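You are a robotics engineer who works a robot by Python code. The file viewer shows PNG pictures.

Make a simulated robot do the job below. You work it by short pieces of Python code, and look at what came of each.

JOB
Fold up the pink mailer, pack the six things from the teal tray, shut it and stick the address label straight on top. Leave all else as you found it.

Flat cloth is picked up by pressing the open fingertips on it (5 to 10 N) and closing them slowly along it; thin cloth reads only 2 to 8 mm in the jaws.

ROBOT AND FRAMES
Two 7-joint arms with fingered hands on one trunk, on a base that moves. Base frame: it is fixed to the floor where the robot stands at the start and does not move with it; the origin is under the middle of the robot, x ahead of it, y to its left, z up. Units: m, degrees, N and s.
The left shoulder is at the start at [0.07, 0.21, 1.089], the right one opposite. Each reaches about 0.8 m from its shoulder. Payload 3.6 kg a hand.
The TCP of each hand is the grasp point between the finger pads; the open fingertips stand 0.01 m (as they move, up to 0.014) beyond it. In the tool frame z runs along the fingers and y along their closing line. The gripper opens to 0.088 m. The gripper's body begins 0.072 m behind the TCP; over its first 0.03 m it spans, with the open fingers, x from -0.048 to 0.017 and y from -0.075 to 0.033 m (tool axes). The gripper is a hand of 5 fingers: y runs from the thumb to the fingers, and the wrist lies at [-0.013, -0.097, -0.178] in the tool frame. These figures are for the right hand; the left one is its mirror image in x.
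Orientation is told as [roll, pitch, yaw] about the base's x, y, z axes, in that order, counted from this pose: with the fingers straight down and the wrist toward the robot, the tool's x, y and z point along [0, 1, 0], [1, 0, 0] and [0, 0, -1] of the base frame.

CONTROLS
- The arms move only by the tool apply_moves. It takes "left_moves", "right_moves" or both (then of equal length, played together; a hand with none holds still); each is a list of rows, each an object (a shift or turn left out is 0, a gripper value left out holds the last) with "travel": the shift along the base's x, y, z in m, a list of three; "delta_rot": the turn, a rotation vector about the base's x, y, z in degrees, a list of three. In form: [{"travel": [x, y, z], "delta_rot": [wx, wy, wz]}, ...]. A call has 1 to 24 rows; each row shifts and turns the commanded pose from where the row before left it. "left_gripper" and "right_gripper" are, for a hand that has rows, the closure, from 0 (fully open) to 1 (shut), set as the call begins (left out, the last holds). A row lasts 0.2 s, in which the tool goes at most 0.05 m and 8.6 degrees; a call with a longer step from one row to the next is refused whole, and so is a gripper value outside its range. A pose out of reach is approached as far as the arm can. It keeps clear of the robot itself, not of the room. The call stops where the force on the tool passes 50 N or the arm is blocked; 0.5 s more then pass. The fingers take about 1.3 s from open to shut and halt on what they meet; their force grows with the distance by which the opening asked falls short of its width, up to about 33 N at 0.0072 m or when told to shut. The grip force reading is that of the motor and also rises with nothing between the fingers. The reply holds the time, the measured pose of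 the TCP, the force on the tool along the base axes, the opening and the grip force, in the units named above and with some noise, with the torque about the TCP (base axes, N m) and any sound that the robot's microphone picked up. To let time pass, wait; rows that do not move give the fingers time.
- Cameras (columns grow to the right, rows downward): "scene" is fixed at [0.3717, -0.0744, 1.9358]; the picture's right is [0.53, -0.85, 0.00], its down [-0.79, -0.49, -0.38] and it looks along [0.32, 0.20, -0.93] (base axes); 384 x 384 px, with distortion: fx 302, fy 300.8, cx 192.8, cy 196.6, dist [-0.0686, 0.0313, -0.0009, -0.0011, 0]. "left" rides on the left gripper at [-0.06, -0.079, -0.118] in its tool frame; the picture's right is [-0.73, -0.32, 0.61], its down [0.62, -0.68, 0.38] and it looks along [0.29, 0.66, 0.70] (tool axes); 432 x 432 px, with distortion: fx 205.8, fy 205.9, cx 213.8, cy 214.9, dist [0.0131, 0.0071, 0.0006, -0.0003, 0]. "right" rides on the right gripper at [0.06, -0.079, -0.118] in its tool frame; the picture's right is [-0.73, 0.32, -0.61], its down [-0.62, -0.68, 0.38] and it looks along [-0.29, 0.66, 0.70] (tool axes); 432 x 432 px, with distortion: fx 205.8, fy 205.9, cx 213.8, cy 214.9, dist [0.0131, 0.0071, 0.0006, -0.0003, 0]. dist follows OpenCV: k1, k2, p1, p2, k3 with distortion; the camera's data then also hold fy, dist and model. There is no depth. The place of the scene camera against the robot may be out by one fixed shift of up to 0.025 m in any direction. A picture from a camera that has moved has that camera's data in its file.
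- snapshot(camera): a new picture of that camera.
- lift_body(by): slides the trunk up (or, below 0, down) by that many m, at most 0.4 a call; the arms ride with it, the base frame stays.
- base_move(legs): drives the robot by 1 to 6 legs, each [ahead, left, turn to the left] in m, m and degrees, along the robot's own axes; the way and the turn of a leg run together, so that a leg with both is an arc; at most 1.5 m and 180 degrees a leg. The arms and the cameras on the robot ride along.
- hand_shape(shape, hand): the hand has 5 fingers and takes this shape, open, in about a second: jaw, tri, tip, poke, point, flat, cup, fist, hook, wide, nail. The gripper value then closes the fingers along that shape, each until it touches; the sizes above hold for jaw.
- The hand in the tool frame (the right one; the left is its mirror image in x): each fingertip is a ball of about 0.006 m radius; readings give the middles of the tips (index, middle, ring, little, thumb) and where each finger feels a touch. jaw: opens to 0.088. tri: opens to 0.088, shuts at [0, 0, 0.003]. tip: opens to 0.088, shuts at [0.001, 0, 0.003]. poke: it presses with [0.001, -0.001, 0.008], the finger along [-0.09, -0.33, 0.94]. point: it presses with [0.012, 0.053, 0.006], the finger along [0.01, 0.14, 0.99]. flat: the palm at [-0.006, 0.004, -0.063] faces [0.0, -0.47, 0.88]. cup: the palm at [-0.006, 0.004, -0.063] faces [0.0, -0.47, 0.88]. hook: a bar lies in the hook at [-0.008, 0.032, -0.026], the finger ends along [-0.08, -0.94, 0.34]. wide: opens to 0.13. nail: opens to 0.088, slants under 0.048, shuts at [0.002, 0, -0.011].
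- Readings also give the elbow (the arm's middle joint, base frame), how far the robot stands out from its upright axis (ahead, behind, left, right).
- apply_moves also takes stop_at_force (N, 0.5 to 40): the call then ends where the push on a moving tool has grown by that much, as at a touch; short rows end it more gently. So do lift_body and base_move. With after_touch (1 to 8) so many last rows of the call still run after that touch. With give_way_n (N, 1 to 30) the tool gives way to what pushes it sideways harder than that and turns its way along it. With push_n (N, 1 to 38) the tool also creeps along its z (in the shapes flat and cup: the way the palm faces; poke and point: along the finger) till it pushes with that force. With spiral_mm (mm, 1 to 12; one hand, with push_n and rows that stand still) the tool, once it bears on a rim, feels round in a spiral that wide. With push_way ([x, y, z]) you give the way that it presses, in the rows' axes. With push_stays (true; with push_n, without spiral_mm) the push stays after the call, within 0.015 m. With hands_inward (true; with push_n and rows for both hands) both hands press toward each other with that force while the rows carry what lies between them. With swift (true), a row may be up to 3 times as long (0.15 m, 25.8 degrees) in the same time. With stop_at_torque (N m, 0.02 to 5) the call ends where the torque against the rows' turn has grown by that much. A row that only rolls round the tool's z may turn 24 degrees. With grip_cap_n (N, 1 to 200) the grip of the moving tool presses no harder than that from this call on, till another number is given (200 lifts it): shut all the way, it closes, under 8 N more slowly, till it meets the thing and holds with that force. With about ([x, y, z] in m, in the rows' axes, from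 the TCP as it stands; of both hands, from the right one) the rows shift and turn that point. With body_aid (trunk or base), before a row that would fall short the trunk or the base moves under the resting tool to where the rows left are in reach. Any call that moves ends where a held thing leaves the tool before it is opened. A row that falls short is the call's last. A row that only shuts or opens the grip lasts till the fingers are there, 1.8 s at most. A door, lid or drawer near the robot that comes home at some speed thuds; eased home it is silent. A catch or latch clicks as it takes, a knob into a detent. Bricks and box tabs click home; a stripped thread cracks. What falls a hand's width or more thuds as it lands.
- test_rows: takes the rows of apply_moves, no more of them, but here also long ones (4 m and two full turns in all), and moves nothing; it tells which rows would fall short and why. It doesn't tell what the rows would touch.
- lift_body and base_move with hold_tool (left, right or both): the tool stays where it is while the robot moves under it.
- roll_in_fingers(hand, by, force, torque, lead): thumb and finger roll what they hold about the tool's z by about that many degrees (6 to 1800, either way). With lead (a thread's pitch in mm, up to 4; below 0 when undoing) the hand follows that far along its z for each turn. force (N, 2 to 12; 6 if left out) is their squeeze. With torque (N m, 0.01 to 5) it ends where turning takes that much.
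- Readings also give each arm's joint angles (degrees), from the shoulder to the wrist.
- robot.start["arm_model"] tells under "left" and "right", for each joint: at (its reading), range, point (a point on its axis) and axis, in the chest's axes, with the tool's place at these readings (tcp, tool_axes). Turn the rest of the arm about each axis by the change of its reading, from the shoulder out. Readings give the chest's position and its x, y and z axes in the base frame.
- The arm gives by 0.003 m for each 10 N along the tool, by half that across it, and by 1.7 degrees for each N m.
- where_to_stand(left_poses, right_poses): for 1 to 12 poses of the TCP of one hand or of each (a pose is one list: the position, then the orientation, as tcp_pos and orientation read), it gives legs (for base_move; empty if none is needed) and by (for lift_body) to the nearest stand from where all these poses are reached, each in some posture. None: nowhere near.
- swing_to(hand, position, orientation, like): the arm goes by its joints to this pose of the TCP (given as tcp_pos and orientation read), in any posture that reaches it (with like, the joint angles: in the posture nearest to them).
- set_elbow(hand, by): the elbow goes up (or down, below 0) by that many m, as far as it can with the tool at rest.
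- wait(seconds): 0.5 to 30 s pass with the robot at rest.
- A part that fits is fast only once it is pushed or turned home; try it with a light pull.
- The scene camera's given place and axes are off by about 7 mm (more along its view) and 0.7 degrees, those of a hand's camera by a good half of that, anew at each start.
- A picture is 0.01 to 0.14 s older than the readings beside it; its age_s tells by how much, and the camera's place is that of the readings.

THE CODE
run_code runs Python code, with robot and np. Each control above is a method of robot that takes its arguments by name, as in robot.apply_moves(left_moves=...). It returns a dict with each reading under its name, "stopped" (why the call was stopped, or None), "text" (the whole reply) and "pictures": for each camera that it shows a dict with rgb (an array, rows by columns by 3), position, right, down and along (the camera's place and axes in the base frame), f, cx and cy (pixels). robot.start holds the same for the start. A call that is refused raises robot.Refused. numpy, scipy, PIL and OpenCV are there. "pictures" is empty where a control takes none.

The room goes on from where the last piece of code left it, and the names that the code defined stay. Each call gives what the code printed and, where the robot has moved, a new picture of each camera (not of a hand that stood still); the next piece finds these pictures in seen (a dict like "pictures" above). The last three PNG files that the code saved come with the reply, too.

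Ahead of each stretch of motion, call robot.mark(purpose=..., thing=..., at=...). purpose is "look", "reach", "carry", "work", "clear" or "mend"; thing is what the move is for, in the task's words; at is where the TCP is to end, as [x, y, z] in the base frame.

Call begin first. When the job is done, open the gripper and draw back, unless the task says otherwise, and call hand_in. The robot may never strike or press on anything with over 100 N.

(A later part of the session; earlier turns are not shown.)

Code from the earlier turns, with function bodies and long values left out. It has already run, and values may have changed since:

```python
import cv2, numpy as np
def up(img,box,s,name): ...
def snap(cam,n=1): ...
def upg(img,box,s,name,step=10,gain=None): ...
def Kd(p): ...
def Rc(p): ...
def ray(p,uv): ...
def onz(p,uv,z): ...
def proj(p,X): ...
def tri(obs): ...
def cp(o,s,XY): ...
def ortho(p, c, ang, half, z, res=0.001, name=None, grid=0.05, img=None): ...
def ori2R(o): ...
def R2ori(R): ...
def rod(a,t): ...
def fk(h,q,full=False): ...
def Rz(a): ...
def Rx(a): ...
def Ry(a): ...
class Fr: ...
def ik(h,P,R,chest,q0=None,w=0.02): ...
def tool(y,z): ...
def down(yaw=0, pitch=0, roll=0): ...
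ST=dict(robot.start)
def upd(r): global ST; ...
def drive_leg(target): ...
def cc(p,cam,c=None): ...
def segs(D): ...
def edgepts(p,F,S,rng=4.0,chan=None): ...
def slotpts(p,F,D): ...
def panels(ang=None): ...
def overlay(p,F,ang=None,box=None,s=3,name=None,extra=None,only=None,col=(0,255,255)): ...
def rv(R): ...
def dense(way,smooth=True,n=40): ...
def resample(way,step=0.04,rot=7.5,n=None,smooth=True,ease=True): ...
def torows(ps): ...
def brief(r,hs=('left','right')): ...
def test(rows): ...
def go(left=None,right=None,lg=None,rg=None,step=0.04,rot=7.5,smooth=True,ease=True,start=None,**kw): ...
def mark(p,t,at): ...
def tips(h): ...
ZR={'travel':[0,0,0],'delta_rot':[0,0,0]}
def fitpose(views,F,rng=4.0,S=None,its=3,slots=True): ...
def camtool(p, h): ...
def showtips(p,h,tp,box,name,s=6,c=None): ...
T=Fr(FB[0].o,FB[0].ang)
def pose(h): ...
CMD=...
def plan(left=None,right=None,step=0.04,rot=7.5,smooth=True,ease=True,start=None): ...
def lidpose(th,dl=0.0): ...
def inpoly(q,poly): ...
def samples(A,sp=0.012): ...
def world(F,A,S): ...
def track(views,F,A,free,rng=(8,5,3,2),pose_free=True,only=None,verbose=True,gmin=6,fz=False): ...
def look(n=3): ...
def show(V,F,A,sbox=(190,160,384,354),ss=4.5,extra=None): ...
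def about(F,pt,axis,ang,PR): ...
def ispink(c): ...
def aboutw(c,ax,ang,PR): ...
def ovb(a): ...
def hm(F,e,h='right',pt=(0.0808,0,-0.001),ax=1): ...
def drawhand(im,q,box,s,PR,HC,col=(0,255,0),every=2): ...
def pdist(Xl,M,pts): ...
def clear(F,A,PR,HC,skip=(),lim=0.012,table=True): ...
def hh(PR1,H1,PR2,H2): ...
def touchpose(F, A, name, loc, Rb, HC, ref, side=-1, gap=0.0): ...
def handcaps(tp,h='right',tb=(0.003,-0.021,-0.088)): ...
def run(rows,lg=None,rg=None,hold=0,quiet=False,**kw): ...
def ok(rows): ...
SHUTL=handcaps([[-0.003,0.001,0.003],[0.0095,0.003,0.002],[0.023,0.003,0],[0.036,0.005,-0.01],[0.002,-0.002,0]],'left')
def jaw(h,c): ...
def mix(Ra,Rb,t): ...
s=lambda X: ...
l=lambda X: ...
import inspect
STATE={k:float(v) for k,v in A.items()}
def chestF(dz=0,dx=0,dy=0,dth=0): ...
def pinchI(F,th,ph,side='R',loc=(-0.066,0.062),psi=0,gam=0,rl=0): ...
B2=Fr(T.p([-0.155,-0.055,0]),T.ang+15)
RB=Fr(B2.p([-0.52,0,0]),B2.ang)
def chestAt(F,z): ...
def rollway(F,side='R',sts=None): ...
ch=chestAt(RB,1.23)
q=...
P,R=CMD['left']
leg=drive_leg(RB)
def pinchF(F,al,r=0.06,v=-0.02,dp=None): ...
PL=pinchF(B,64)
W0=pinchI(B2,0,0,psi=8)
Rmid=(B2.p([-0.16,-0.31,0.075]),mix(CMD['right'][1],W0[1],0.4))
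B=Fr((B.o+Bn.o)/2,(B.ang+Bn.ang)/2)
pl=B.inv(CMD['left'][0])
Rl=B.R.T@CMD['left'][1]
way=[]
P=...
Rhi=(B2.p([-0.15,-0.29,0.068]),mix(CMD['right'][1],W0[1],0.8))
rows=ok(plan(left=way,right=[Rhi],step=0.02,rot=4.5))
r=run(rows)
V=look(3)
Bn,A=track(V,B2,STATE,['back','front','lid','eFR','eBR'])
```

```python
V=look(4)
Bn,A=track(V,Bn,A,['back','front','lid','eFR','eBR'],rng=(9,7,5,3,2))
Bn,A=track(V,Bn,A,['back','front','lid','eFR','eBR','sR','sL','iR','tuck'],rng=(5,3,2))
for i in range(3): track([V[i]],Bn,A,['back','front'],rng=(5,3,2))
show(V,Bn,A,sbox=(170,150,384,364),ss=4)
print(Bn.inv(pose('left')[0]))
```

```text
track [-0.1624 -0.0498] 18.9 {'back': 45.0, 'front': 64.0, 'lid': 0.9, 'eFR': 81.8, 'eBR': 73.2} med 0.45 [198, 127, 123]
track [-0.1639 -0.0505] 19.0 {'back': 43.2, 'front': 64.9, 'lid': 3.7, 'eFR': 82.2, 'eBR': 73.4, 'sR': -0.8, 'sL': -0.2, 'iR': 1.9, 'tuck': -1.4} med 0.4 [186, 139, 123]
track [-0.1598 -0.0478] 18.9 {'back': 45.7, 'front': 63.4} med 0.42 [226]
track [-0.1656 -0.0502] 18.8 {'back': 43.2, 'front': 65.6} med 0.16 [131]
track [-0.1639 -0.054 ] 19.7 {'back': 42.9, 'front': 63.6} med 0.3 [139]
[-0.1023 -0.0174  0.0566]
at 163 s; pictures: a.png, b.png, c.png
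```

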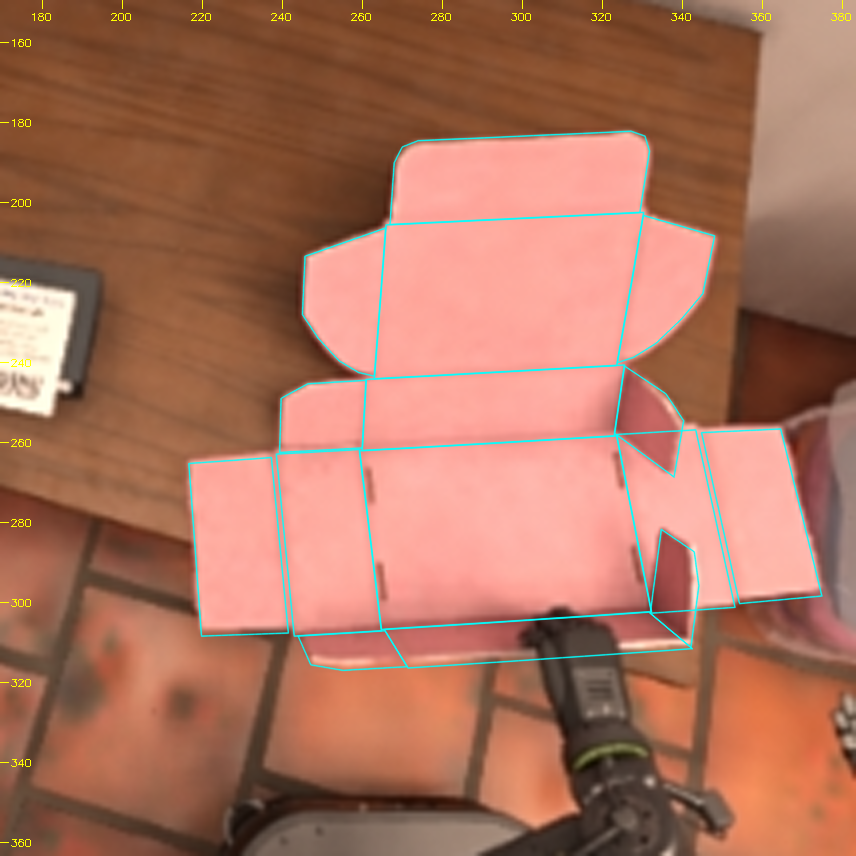

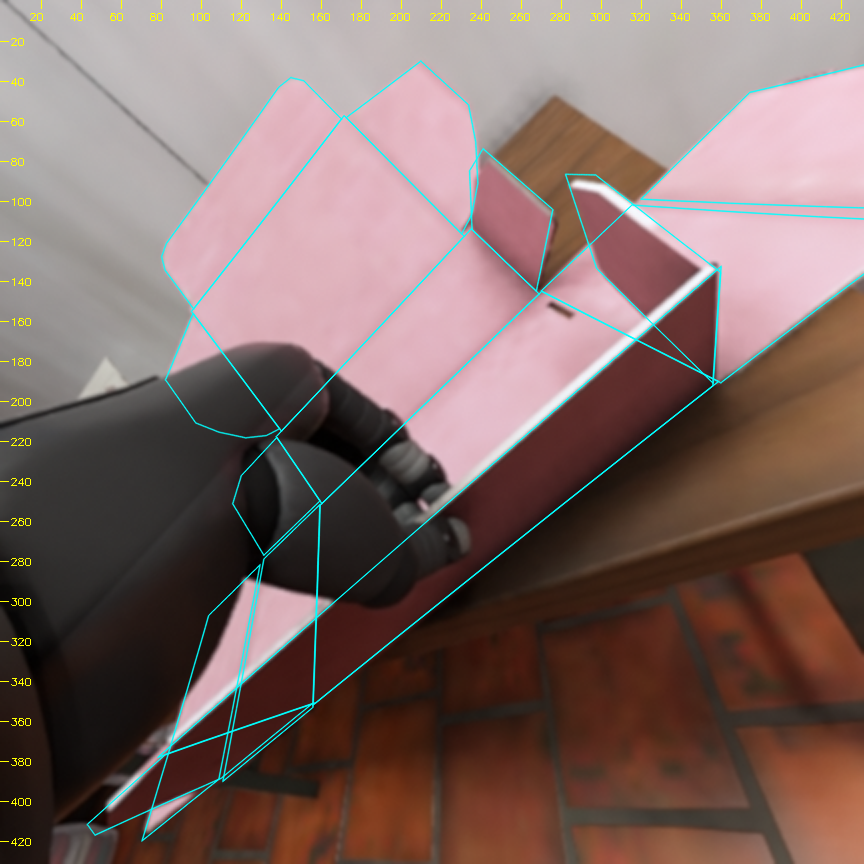

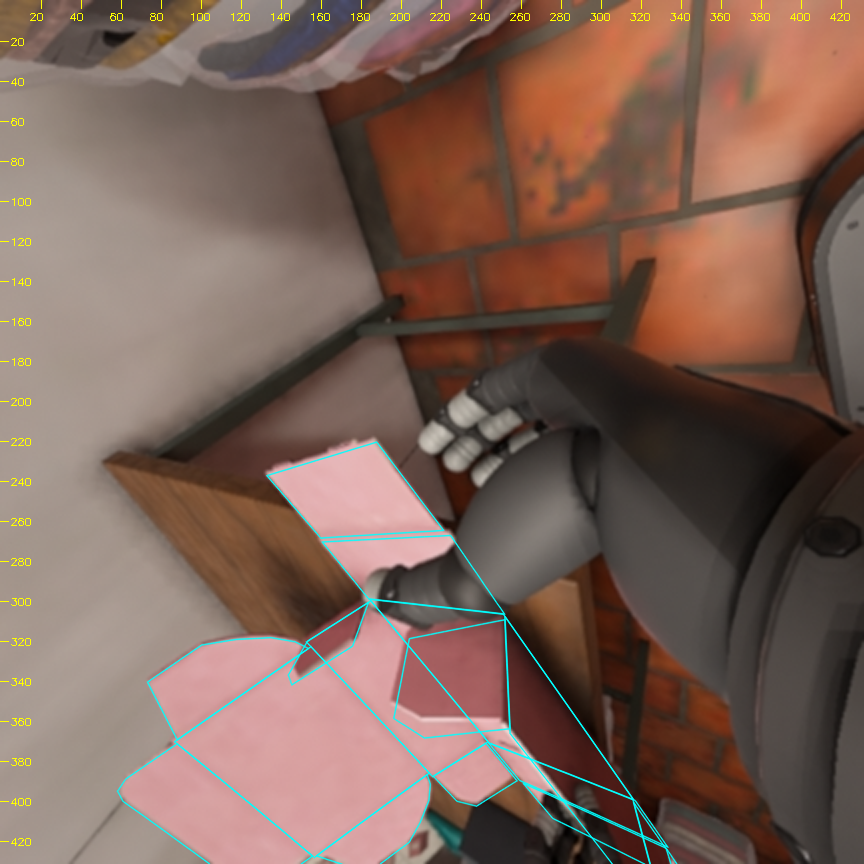

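```python
def Fr6(o,ang,rx=0,ry=0):
    F=Fr(o,ang); F.R=F.R@Rx(rx)@Ry(ry); F.rx=rx; F.ry=ry; return F
print(Fr6([0,0,0],0,0,10).p([1,0,0]),Fr6([0,0,0],0,0,10).inv([1,0,0]))
src=inspect.getsource(track).replace('def track(','def track6(')
src=src.replace("return Fr([x[0],x[1],F.o[2]],x[2]),{**A,**dict(zip(free,x[3:]))}","return Fr6([x[0],x[1],x[-3]],x[2],x[-2],x[-1]),{**A,**dict(zip(free,x[3:-3]))}")
src=src.replace("(x[3:]-np.array([A0[f] for f in free]))/25])","(x[3:-3]-np.array([A0[f] for f in free]))/25,[(x[-3]-F0.o[2])/0.01,x[-2]/5,x[-1]/5]])")
src=src.replace("np.r_[F.o[:2],F.ang,[A[f] for f in free]]","np.r_[F.o[:2],F.ang,[A[f] for f in free],F.o[2],getattr(F,'rx',0),getattr(F,'ry',0)]").replace("np.r_[.001,.001,.3,[1]*len(free)]","np.r_[.001,.001,.3,[1]*len(free),.001,.3,.3]")
src=src.replace("print('track',T.inv(F.o)[:2],","print('track6',T.inv(F.o),'tilt',round(F.rx,1),round(F.ry,1),")
exec(src)
F6,A6=track6(V,Bn,{**A,'sR':0,'sL':0,'iR':0,'tuck':0},['back','front','lid','eFR','eBR'],rng=(6,5,3,2))
show(V,F6,A6,sbox=(170,150,384,364),ss=4)
```

```text
[ 0.9848  0.     -0.1736] [0.9848 0.     0.1736]
track6 [-0.16  -0.05  -0.004] tilt -0.1 -0.4 19.1 {'back': 47.5, 'front': 65.8, 'lid': -1.8, 'eFR': 81.7, 'eBR': 73.3} med 0.47 [213, 130, 149]
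at 163 s; pictures: a.png, b.png, c.png
```

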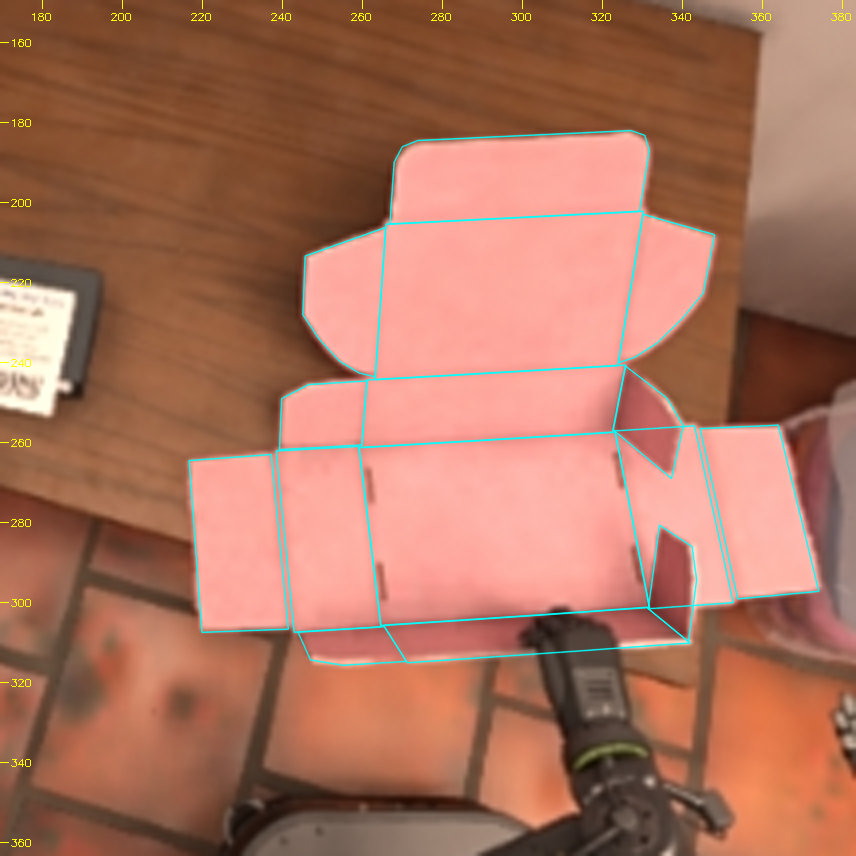

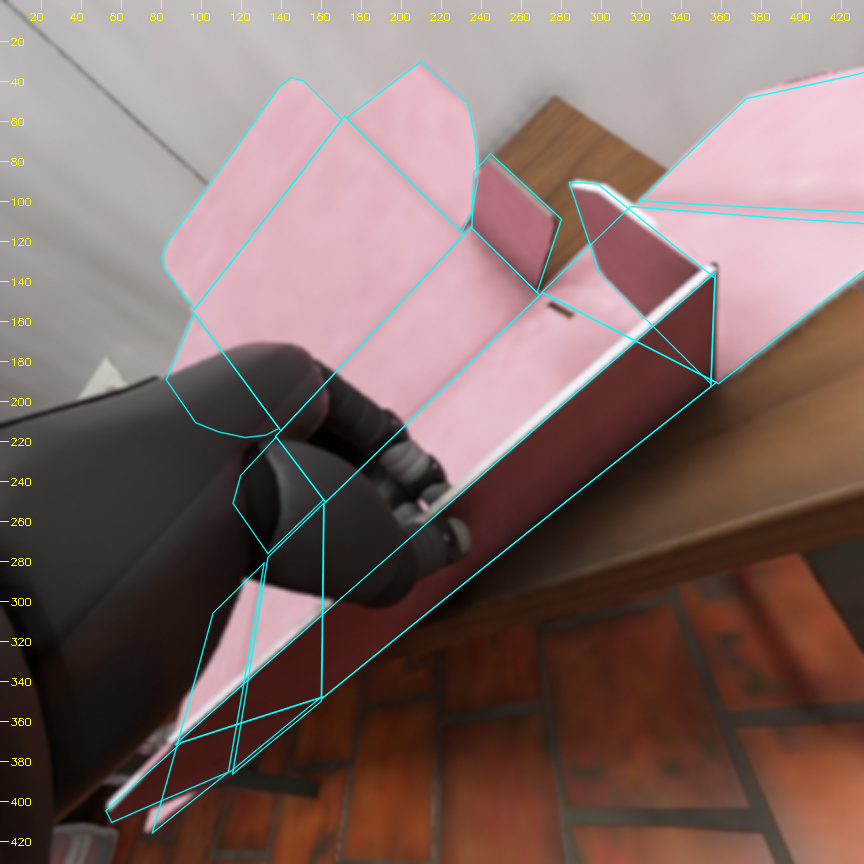

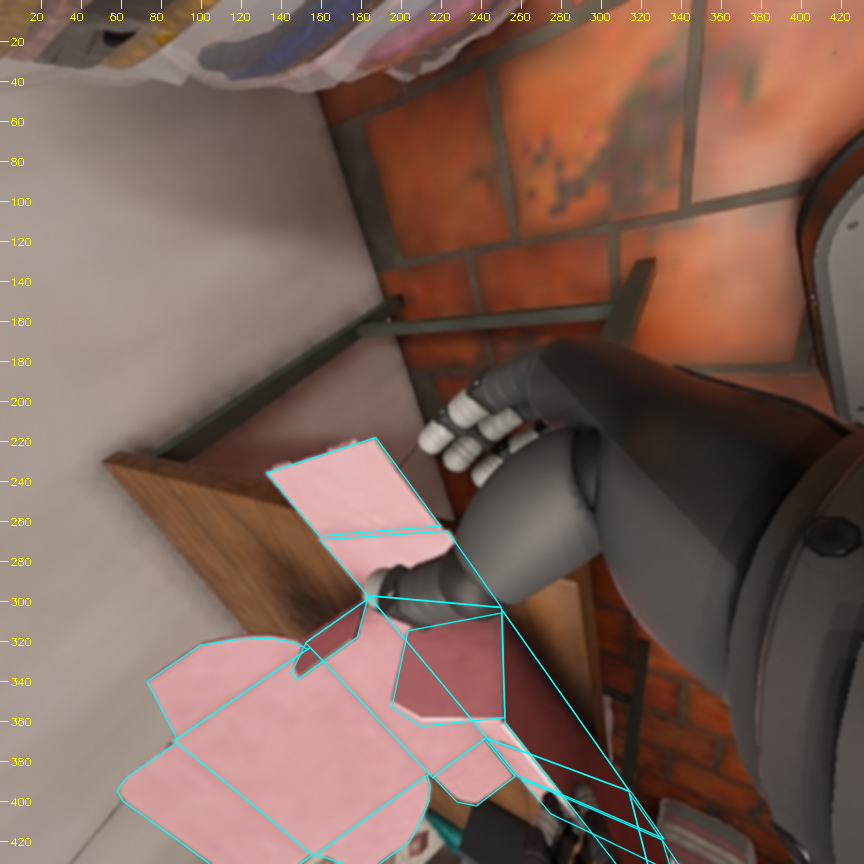

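```python
B=Fr(T.p([-0.161,-0.050,0]),T.ang+19.0); STATE.update(back=46,front=64,lid=-1,eFR=82,eBR=73)
Bm=Fr(B.o-[0,0,0.0012],B.ang)
LOC=(-0.064,0.064)
W0=pinchI(Bm,0,0,loc=LOC,psi=4)
pre=(W0[0]-W0[1][:,2]*0.048,W0[1])
rows=ok(plan(right=[(pre[0]+[0,0,0.012]-W0[1][:,2]*0.006,W0[1]),(W0[0]-W0[1][:,2]*0.025,W0[1]),W0],step=0.03))
for PR in (pre,W0): print(clear(B,STATE,PR,jaw('right',0.4),lim=0.03))
mark('reach','pink mailer (right inner wall)',W0[0])
r=run(rows,stop_at_force=None) if False else run(rows)
V=look(2); show(V,B,STATE,sbox=(170,150,384,364),ss=4)
```

```text
TEST 6 rows: every row is in reach
right fingertips at the last pose, as now bent (base frame): [[0.79, -0.585, 0.75], [0.781, -0.575, 0.749], [0.77, -0.566, 0.75], [0.754, -0.562, 0.749], [0.786, -0.582, 0.815]]
{}
{'iR': (25, 't')}
t 165.2 stopped: None
  right [0.7836, -0.5832, 0.7817] [0.8, 89.8, -139.6] F [0.1, -0.3, 0.6] M [0.03, -0.01, -0.02] open 0.0529 grip 0.0 q [-17.2, 0.4, 11.7, 103.1, 29.5, -37.9, 147.1]
  | left_touch: [[-0.004, 0.0013, 0.0019], [0.0111, -0.0007, 0.0038], [0.0241, -0.001, 0.0014], -, [-0.0002, -0.0034, 0.0014]]
  | right joints allow a turn about the tool's z of: [130.0, -30.0]
  err right [-0.2  1.2 -0.3] [-0.2 -0.1  0.3]
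at 165 s; pictures: scene, right, a.png, b.png, c.png
```

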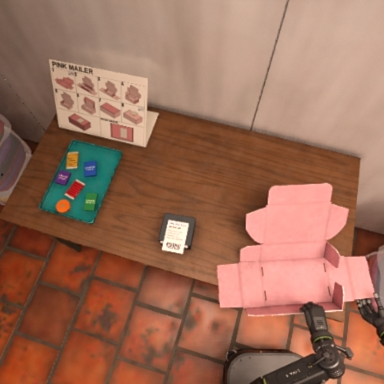

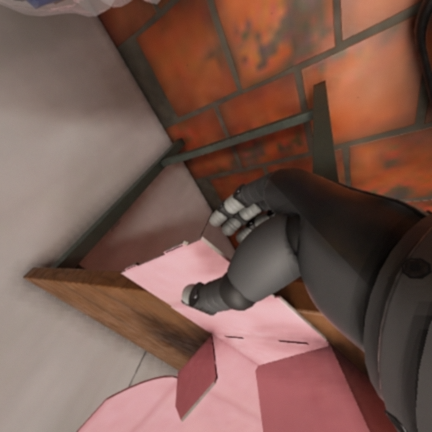

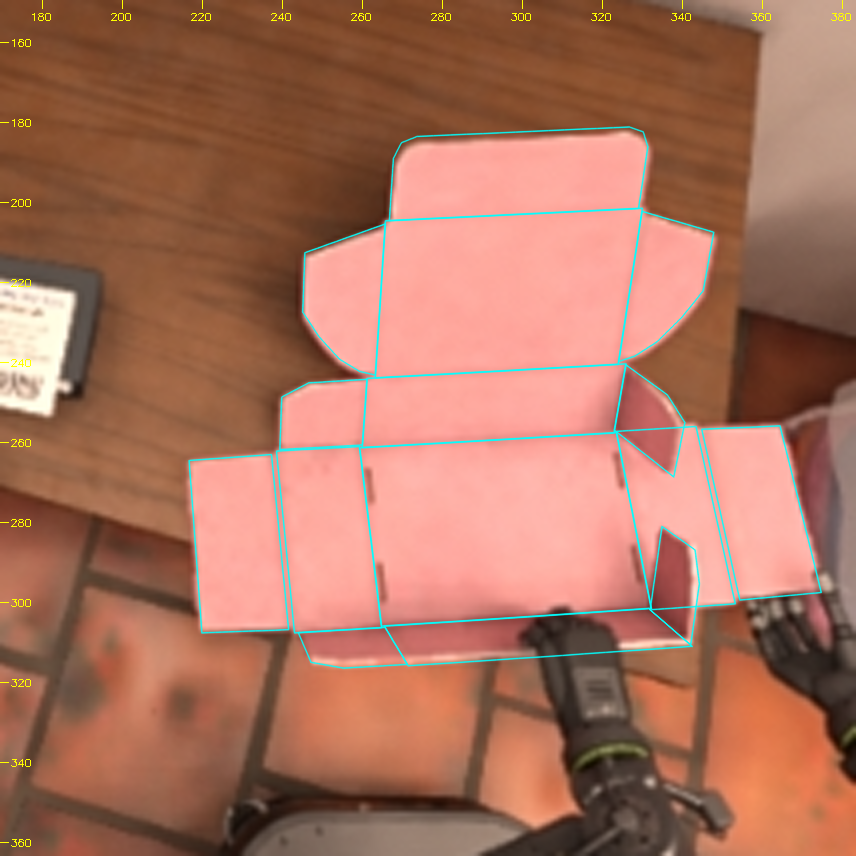

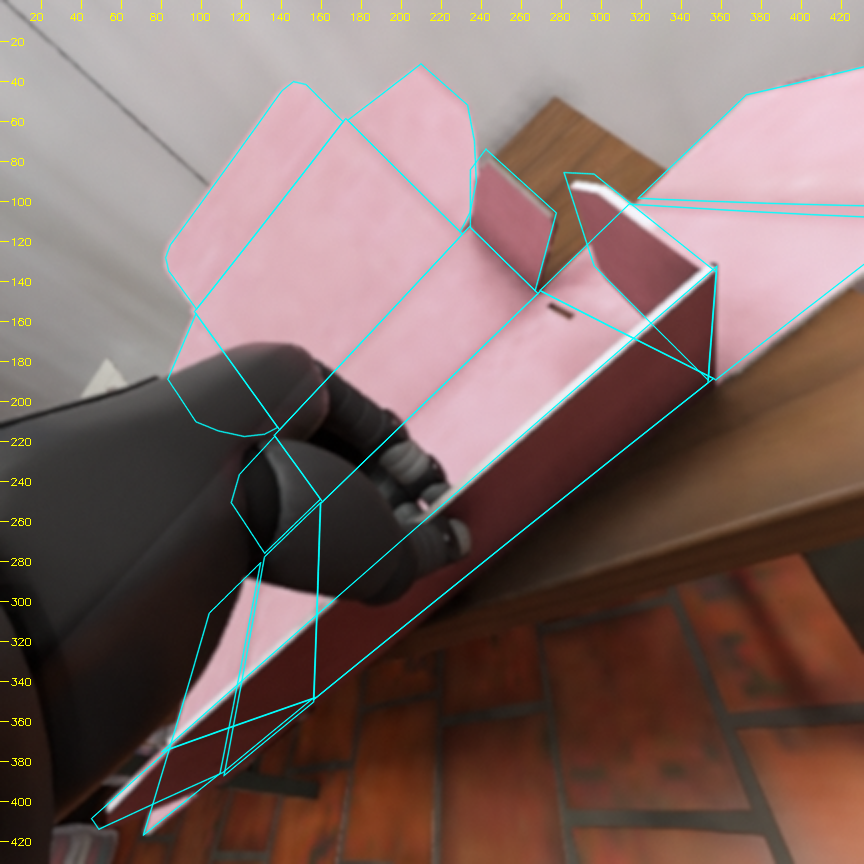

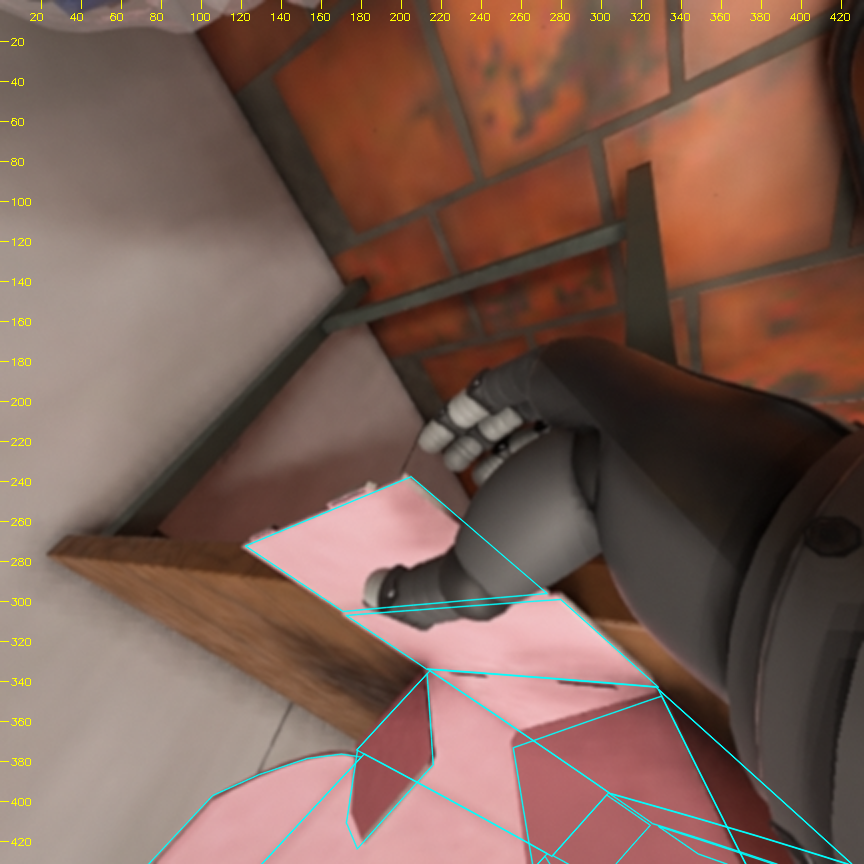

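```python
r=run({'right':[ZR]},rg=1,grip_cap_n=25)
print(ST['right_fingertips'])
pl=Bm.inv(CMD['left'][0]); print(pl)
rad=np.hypot(pl[0]+0.0808,pl[2]); a0=np.degrees(np.arctan2(pl[2],-(pl[0]+0.0808))); print(rad,a0)
Rl=B.R.T@CMD['left'][1]
way=[]
for t in (0.25,0.5,0.75,1):
    a=np.radians(a0+(88-a0)*t); rr=rad-0.0012*max(0,t-0.3)/0.7
    way.append((Bm.p([-0.0808-rr*np.cos(a),pl[1],rr*np.sin(a)]),B.r(Rz(-4*t)@Ry(10*t)@Rl) if False else B.r(Ry(10*t)@Rl)))
rows=ok(plan(left=way,step=0.006))
mark('work','pink mailer (front wall upright)',way[-1][0])
r=run(rows); brief(r,('right',))
V=look(2); Bn,A=track(V,B,{**STATE,'front':85},['back','front','eFR']); show(V,Bn,A,sbox=(170,150,384,364),ss=4)
```

```text
t 167.8 stopped: None
  right [0.7838, -0.5832, 0.7816] [36.5, 89.6, -104.0] F [0.7, 0.3, 0.3] M [-0.07, -0.02, -0.02] open 0.0 grip 25.0 q [-17.2, 0.4, 11.7, 103.0, 29.3, -37.9, 147.1]
  | left_mean force: [0.0, -0.74, 1.99]
  | left_touch: [[-0.0038, 0.0008, 0.0018], [0.0102, 0.0002, 0.0033], [0.0225, -0.0014, 0.0009], -, [-0.0004, -0.0028, 0.0021]]
  | right_mean force: [0.17, 0.11, -0.01]
  | right_touch: [[0.0048, -0.0004, 0.0028], [-0.0089, -0.0014, 0.0025], [-0.0237, -0.0011, 0.0003], [-0.0361, -0.0018, -0.0074], [-0.0004, -0.0042, 0.0018]]
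  | right joints allow a turn about the tool's z of: [130.0, -30.0]
  err right [-0.2  0.9 -2.1] [-0.4 -0.   0.3]
[[0.0051, 0.0027, 0.0028], [-0.01, 0.0032, 0.0015], [-0.0242, 0.0028, -0.0001], [-0.0358, 0.0009, -0.0094], [-0.0003, -0.0066, 0.0024]]
[-0.1046 -0.0194  0.058 ]
0.06272408947526484 67.66197964344538
TEST 5 rows: every row is in reach
left fingertips at the last pose, as now bent (base frame): [[0.633, -0.385, 0.842], [0.625, -0.374, 0.841], [0.617, -0.363, 0.844], [0.61, -0.353, 0.853], [0.622, -0.388, 0.841]]
t 169.6 stopped: None
  left [0.6272, -0.3843, 0.8465] [-0.7, -5.5, 31.2] F [-2.4, 1.3, 7.7] M [-0.04, 0.05, -0.08] open 0.0006 grip 13.9 q [6.3, 1.7, -43.5, 110.1, -22.6, -81.5, 41.9]
  | left_touch: [[-0.0038, 0.0012, 0.0025], [0.0104, 0.0005, 0.0023], [0.0229, -0.0012, 0.0002], [0.0357, -0.0018, -0.0099], [0.0013, -0.0035, 0.0021]]
  | right_touch: [[0.0048, -0.0005, 0.0029], [-0.006, -0.0017, 0.0017], [-0.0244, -0.0027, 0.0001], [-0.0361, -0.0022, -0.0061], [0.0008, -0.0035, 0.0026]]
  | left joints allow a turn about the tool's z of: [250.0, 0.0]
  err left [1.1 1.7 2.8] [-0.1  0.1 -0. ]
t 169.6 stopped: None
  right [0.7835, -0.5832, 0.782] [45.1, 89.8, -95.5] F [1.4, -0.3, 0.9] M [-0.07, -0.03, 0.0] open 0.0 grip 24.4 q [-17.2, 0.3, 11.8, 103.3, 29.2, -38.1, 147.2]
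  | left_touch: [[-0.0038, 0.0012, 0.0025], [0.0104, 0.0005, 0.0023], [0.0229, -0.0012, 0.0002], [0.0357, -0.0018, -0.0099], [0.0013, -0.0035, 0.0021]]
  | right_touch: [[0.0048, -0.0005, 0.0029], [-0.006, -0.0017, 0.0017], [-0.0244, -0.0027, 0.0001], [-0.0361, -0.0022, -0.0061], [0.0008, -0.0035, 0.0026]]
  | left joints allow a turn about the tool's z of: [250.0, 0.0]
track [-0.1608 -0.0508] 19.1 {'back': 46.8, 'front': 86.0, 'eFR': 81.2} med 0.52 [189, 118, 63]
at 170 s; pictures: scene, right, left, a.png, b.png, c.png
```

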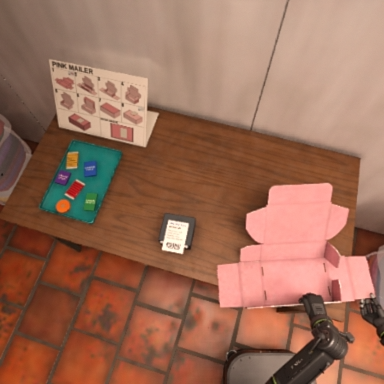

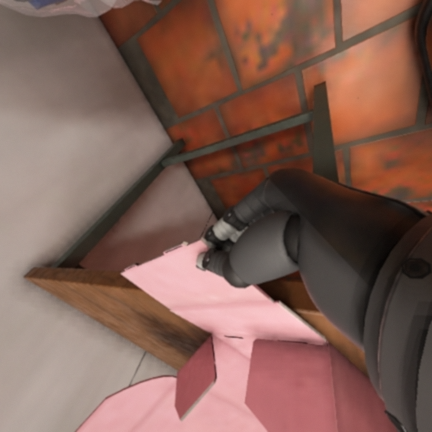

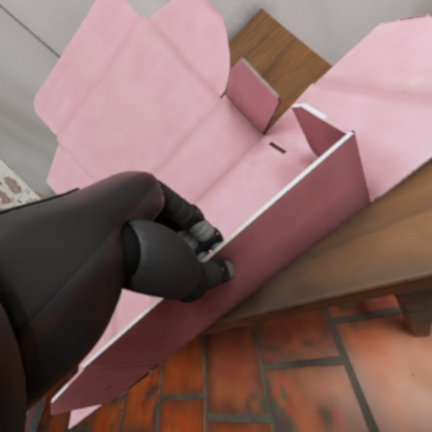

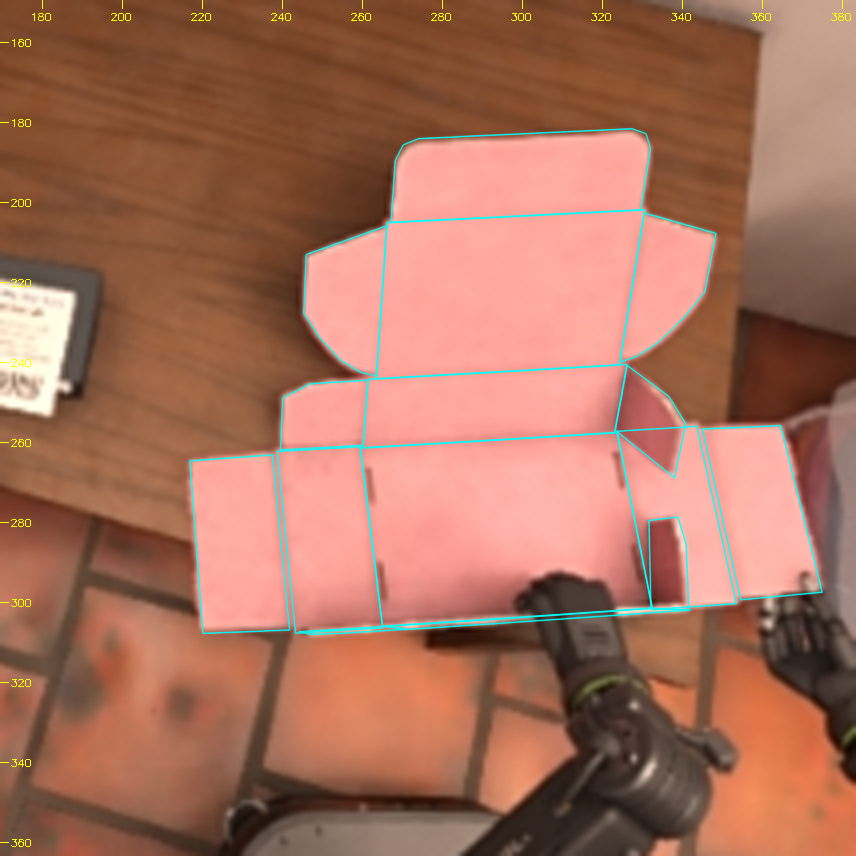

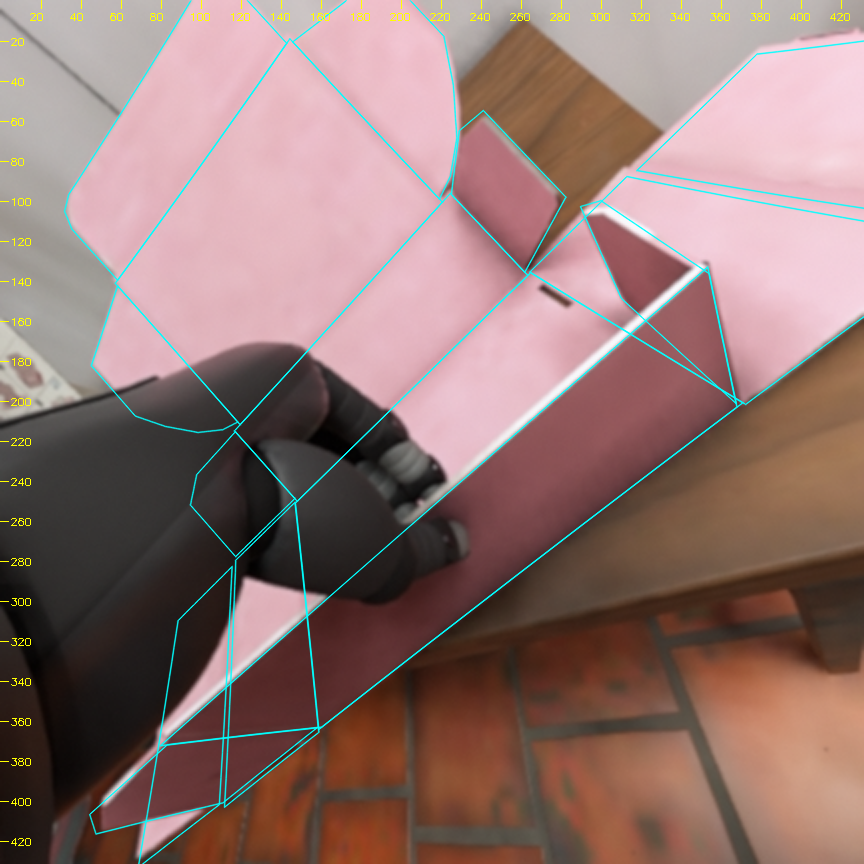

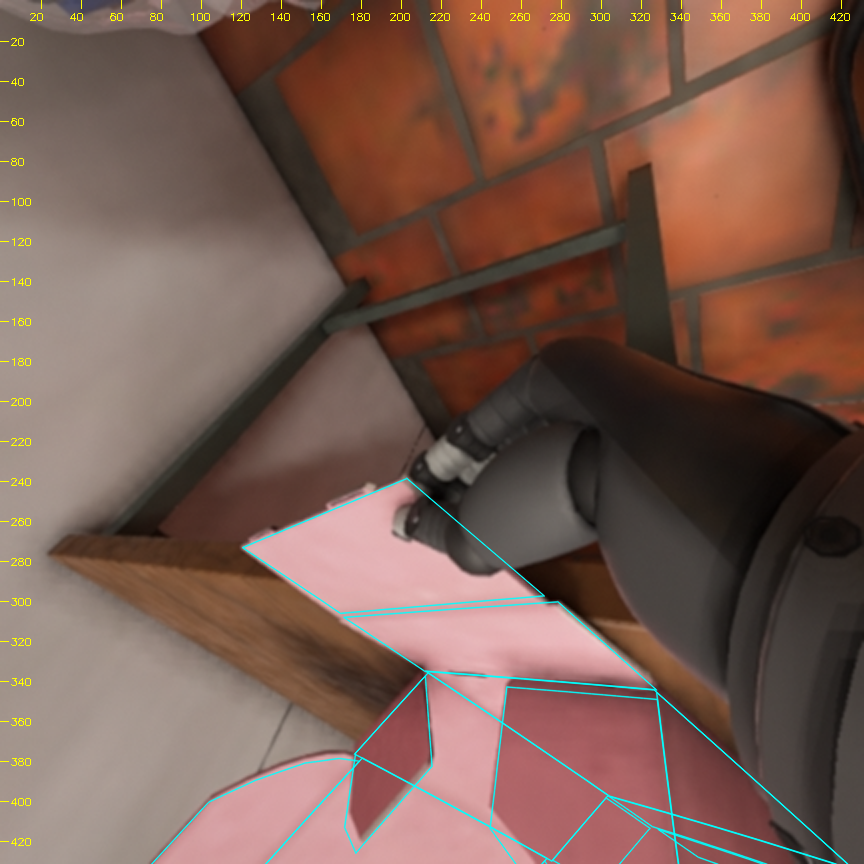

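```python
STATE.update(front=78,back=46.5)
def rollway(F,side='R',sts=None,loc=LOC,psi=4):
    return [pinchI(F,th,ph,side,loc=loc,psi=psi,gam=gam) for th,ph,gam in sts]
S1=[(10,0,0),(20,1,0),(30,2,0),(40,5,0),(50,10,0),(60,17,0),(68,26,0),(75,37,2),(80,50,4)]
PH=(B.p([0.005,0.04,0.009]),B.r(down(-35)))
for (th,ph,g),PR in zip(S1,rollway(Bm,sts=S1)): print(th,ph,hh(PH,SHUTL,PR,jaw('right',0.97)),clear(B,{**STATE,'sR':th,'iR':ph},PR,jaw('right',0.97),skip=('iR',)))
print(clear(B,STATE,PH,SHUTL,lim=0.03))
P,R=CMD['left']
w1=(P+[0,0,0.042]+B.R@[-0.006,0,0],R)
mark('clear','pink mailer (front wall)',w1[0])
r=run({'left':[ZR]},lg=0.6)
r=go(left=[w1],step=0.03,quiet=True)
way=[(B.p([-0.04,0.012,0.105]),mix(R,PH[1],0.5)),(B.p([0.0,0.036,0.06]),mix(R,PH[1],0.95)),(PH[0]+[0,0,0.012],PH[1])]
rows=ok(plan(left=way,step=0.025))
mark('reach','pink mailer (bottom, to hold it down)',PH[0])
r=run(rows,lg=1,grip_cap_n=20)
print(ST['left_fingertips'])
```

```text
10 0 (261, 'cam', 'wrist') {}
20 1 (239, 'cam', 'wrist') {}
30 2 (215, 'cam', 'wrist') {}
40 5 (187, 'cam', 'wrist') {}
50 10 (156, 'cam', 'wrist') {}
60 17 (126, 'cam', 'wrist') {}
68 26 (105, 'cam', 'wrist') {}
75 37 (75, 'cam', 'cam') {}
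80 50 (60, 'cam', 'cam') {}
{'bottom': (0, 'f0'), 'table': (2, 'f0')}
t 172.4 stopped: None
  left [0.6271, -0.3845, 0.8469] [-0.6, -5.3, 31.1] F [0.0, 0.1, -0.2] M [-0.01, 0.0, 0.02] open 0.0344 grip 0.1 q [6.3, 1.8, -43.5, 110.4, -22.5, -81.7, 41.7]
  | left_mean force: [-0.59, 0.2, 0.39]
  | right_mean force: [0.51, -0.15, 0.03]
  | right_touch: [[0.0058, 0.0002, 0.0039], [-0.0074, -0.0011, 0.0014], [-0.0243, -0.001, -0.0004], [-0.0363, -0.0034, -0.0057], [0.0011, -0.0038, 0.0027]]
  | left joints allow a turn about the tool's z of: [250.0, 0.0]
  err left [0.3 1.4 2.6] [-0.2  0.1 -0.1]
t 173.4 stopped: None
  left [0.6232, -0.3866, 0.8717] [-0.8, -5.7, 31.1] F [0.0, -0.8, -0.8] M [0.01, 0.0, -0.03] open 0.0344 grip 0.0 q [-0.7, -8.1, -35.9, 114.2, -28.9, -80.5, 28.7]
  | left hand out of reach, approached as far as the arm can: row 2 (row 2: the arm would meet the robot's body; short by 0.015 m and 0.0 degrees)
  | right_touch: [[0.0055, -0.0009, 0.0045], [-0.0074, -0.0021, 0.0016], [-0.0215, -0.0033, 0.0002], -, [0.0014, -0.0042, 0.002]]
  | left joints allow a turn about the tool's z of: [250.0, 0.0]
  err left [0. 0. 0.] [0. 0. 0.]
TEST 8 rows: left hand would fall short: row 1, 2 (row 1: the arm would meet the robot's body; short by 0.012 m and 3.0 degrees; another posture of the arm reaches the last pose; with body_aid the robot looks for a place from which the rows are in reach)
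left fingertips at the last pose, as now bent (base frame): [[0.687, -0.292, 0.803], [0.688, -0.278, 0.803], [0.688, -0.264, 0.806], [0.689, -0.251, 0.816], [0.639, -0.287, 0.803]]
Traceback (most recent call last):
  File "code72", line 15, in <module>
    rows=ok(plan(left=way,step=0.025))
  File "code47", line 24, in ok
    t=test(rows); assert 'every row' in t; return rows
                         ^^^^^^^^^^^^^^^^
AssertionError
at 173 s; pictures: scene, right, left
```

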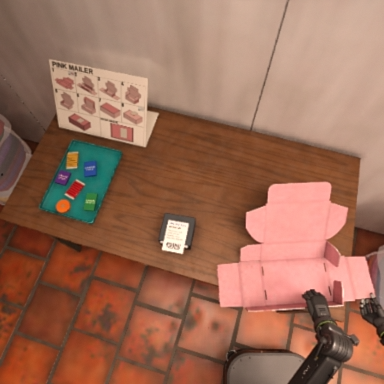

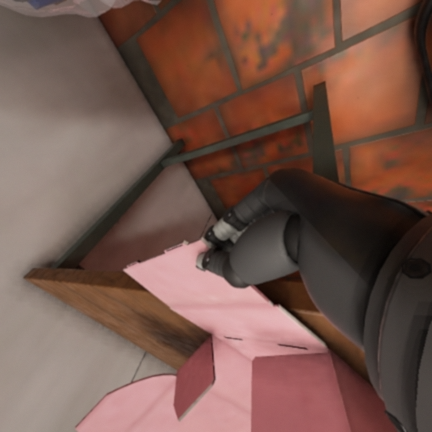

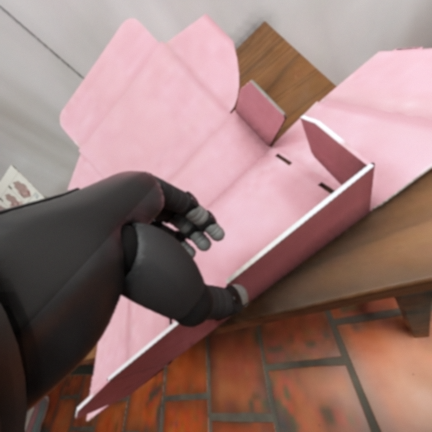

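```python
P,R=CMD['left']; print(B.inv(P),R2ori(B.R.T@R))
for way in ([(B.p([-0.085,-0.01,0.104]),B.r(down(-14,18))),(B.p([-0.04,0.012,0.108]),B.r(down(-26,14))),(B.p([0.0,0.036,0.06]),B.r(down(-33,4))),(PH[0]+[0,0,0.012],PH[1])],):
    rows=plan(left=way,step=0.025); test(rows)
    for PR in resample([CMD['left']]+way,0.01): 
        c=clear(B,STATE,PR,jaw('left',0.6),lim=0.008)
        if c: print(B.inv(PR[0]),c)
```

```text
[-0.0853 -0.0183  0.0864] [-0.7524 -5.8967 -3.9996]
TEST 10 rows: every row is in reach
left fingertips at the last pose, as now bent (base frame): [[0.687, -0.292, 0.803], [0.688, -0.278, 0.803], [0.688, -0.264, 0.806], [0.689, -0.251, 0.816], [0.639, -0.287, 0.803]]
[-0.0853 -0.0183  0.0864] {'front': (5, 't')}
[-0.0868 -0.0169  0.0908] {'front': (7, 't')}
at 173 s; pictures: scene
```

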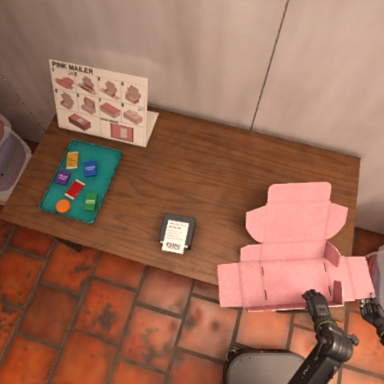

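```python
mark('reach','pink mailer (bottom, to hold it down)',PH[0])
r=run(rows,lg=1,grip_cap_n=20,quiet=True)
print(ST['left_fingertips'])
r=run({'left':[{'travel':[0,0,-0.009]}|{'delta_rot':[0,0,0]}]+[ZR]*4},push_n=14,push_stays=True)
print(B.inv(pose('left')[0]),ST['left_fingertips'])
V=look(2); Bn,A=track(V,B,STATE,['back','front','eFR']); show(V,Bn,A,sbox=(170,150,384,364),ss=4)
```

```text
[[-0.0042, 0.0, 0.0034], [0.01, 0.0014, 0.0026], [0.0232, 0.003, 0.0002], [0.0363, 0.0041, -0.0101], [0.0008, 0.003, -0.0003]]
t 177.8 stopped: None
  left [0.6644, -0.2882, 0.7909] [0.0, -0.1, 0.6] F [1.8, 0.0, 14.1] M [0.01, -0.08, -0.02] open 0.0 grip 20.2 q [20.7, 15.2, -37.1, 90.4, 20.6, -61.2, 6.1]
  | left_mean force: [2.47, 0.34, 13.3]
  | right_mean force: [-0.28, 0.93, 0.18]
  | right_touch: [[0.0058, -0.0008, 0.0026], [-0.0079, -0.0003, 0.0016], [-0.0225, -0.0018, 0.0001], [-0.0359, -0.0027, -0.0056], [0.0008, -0.0042, 0.0017]]
  | left joints allow a turn about the tool's z of: [100.0, -60.0]
  err left [-0.   0.1 -0.2] [0. 0. 0.]
[0.0059 0.0412 0.0069] [[-0.0048, -0.0008, 0.0015], [0.0099, 0.0008, 0.0024], [0.0232, 0.003, 0.0002], [0.0363, 0.0041, -0.0101], [0.0015, 0.0032, -0.0004]]
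track [-0.1593 -0.0481] 18.9 {'back': 47.9, 'front': 77.3, 'eFR': 82.1} med 0.4 [189, 59, 46]
at 180 s; pictures: scene, right, left, a.png, b.png, c.png
```

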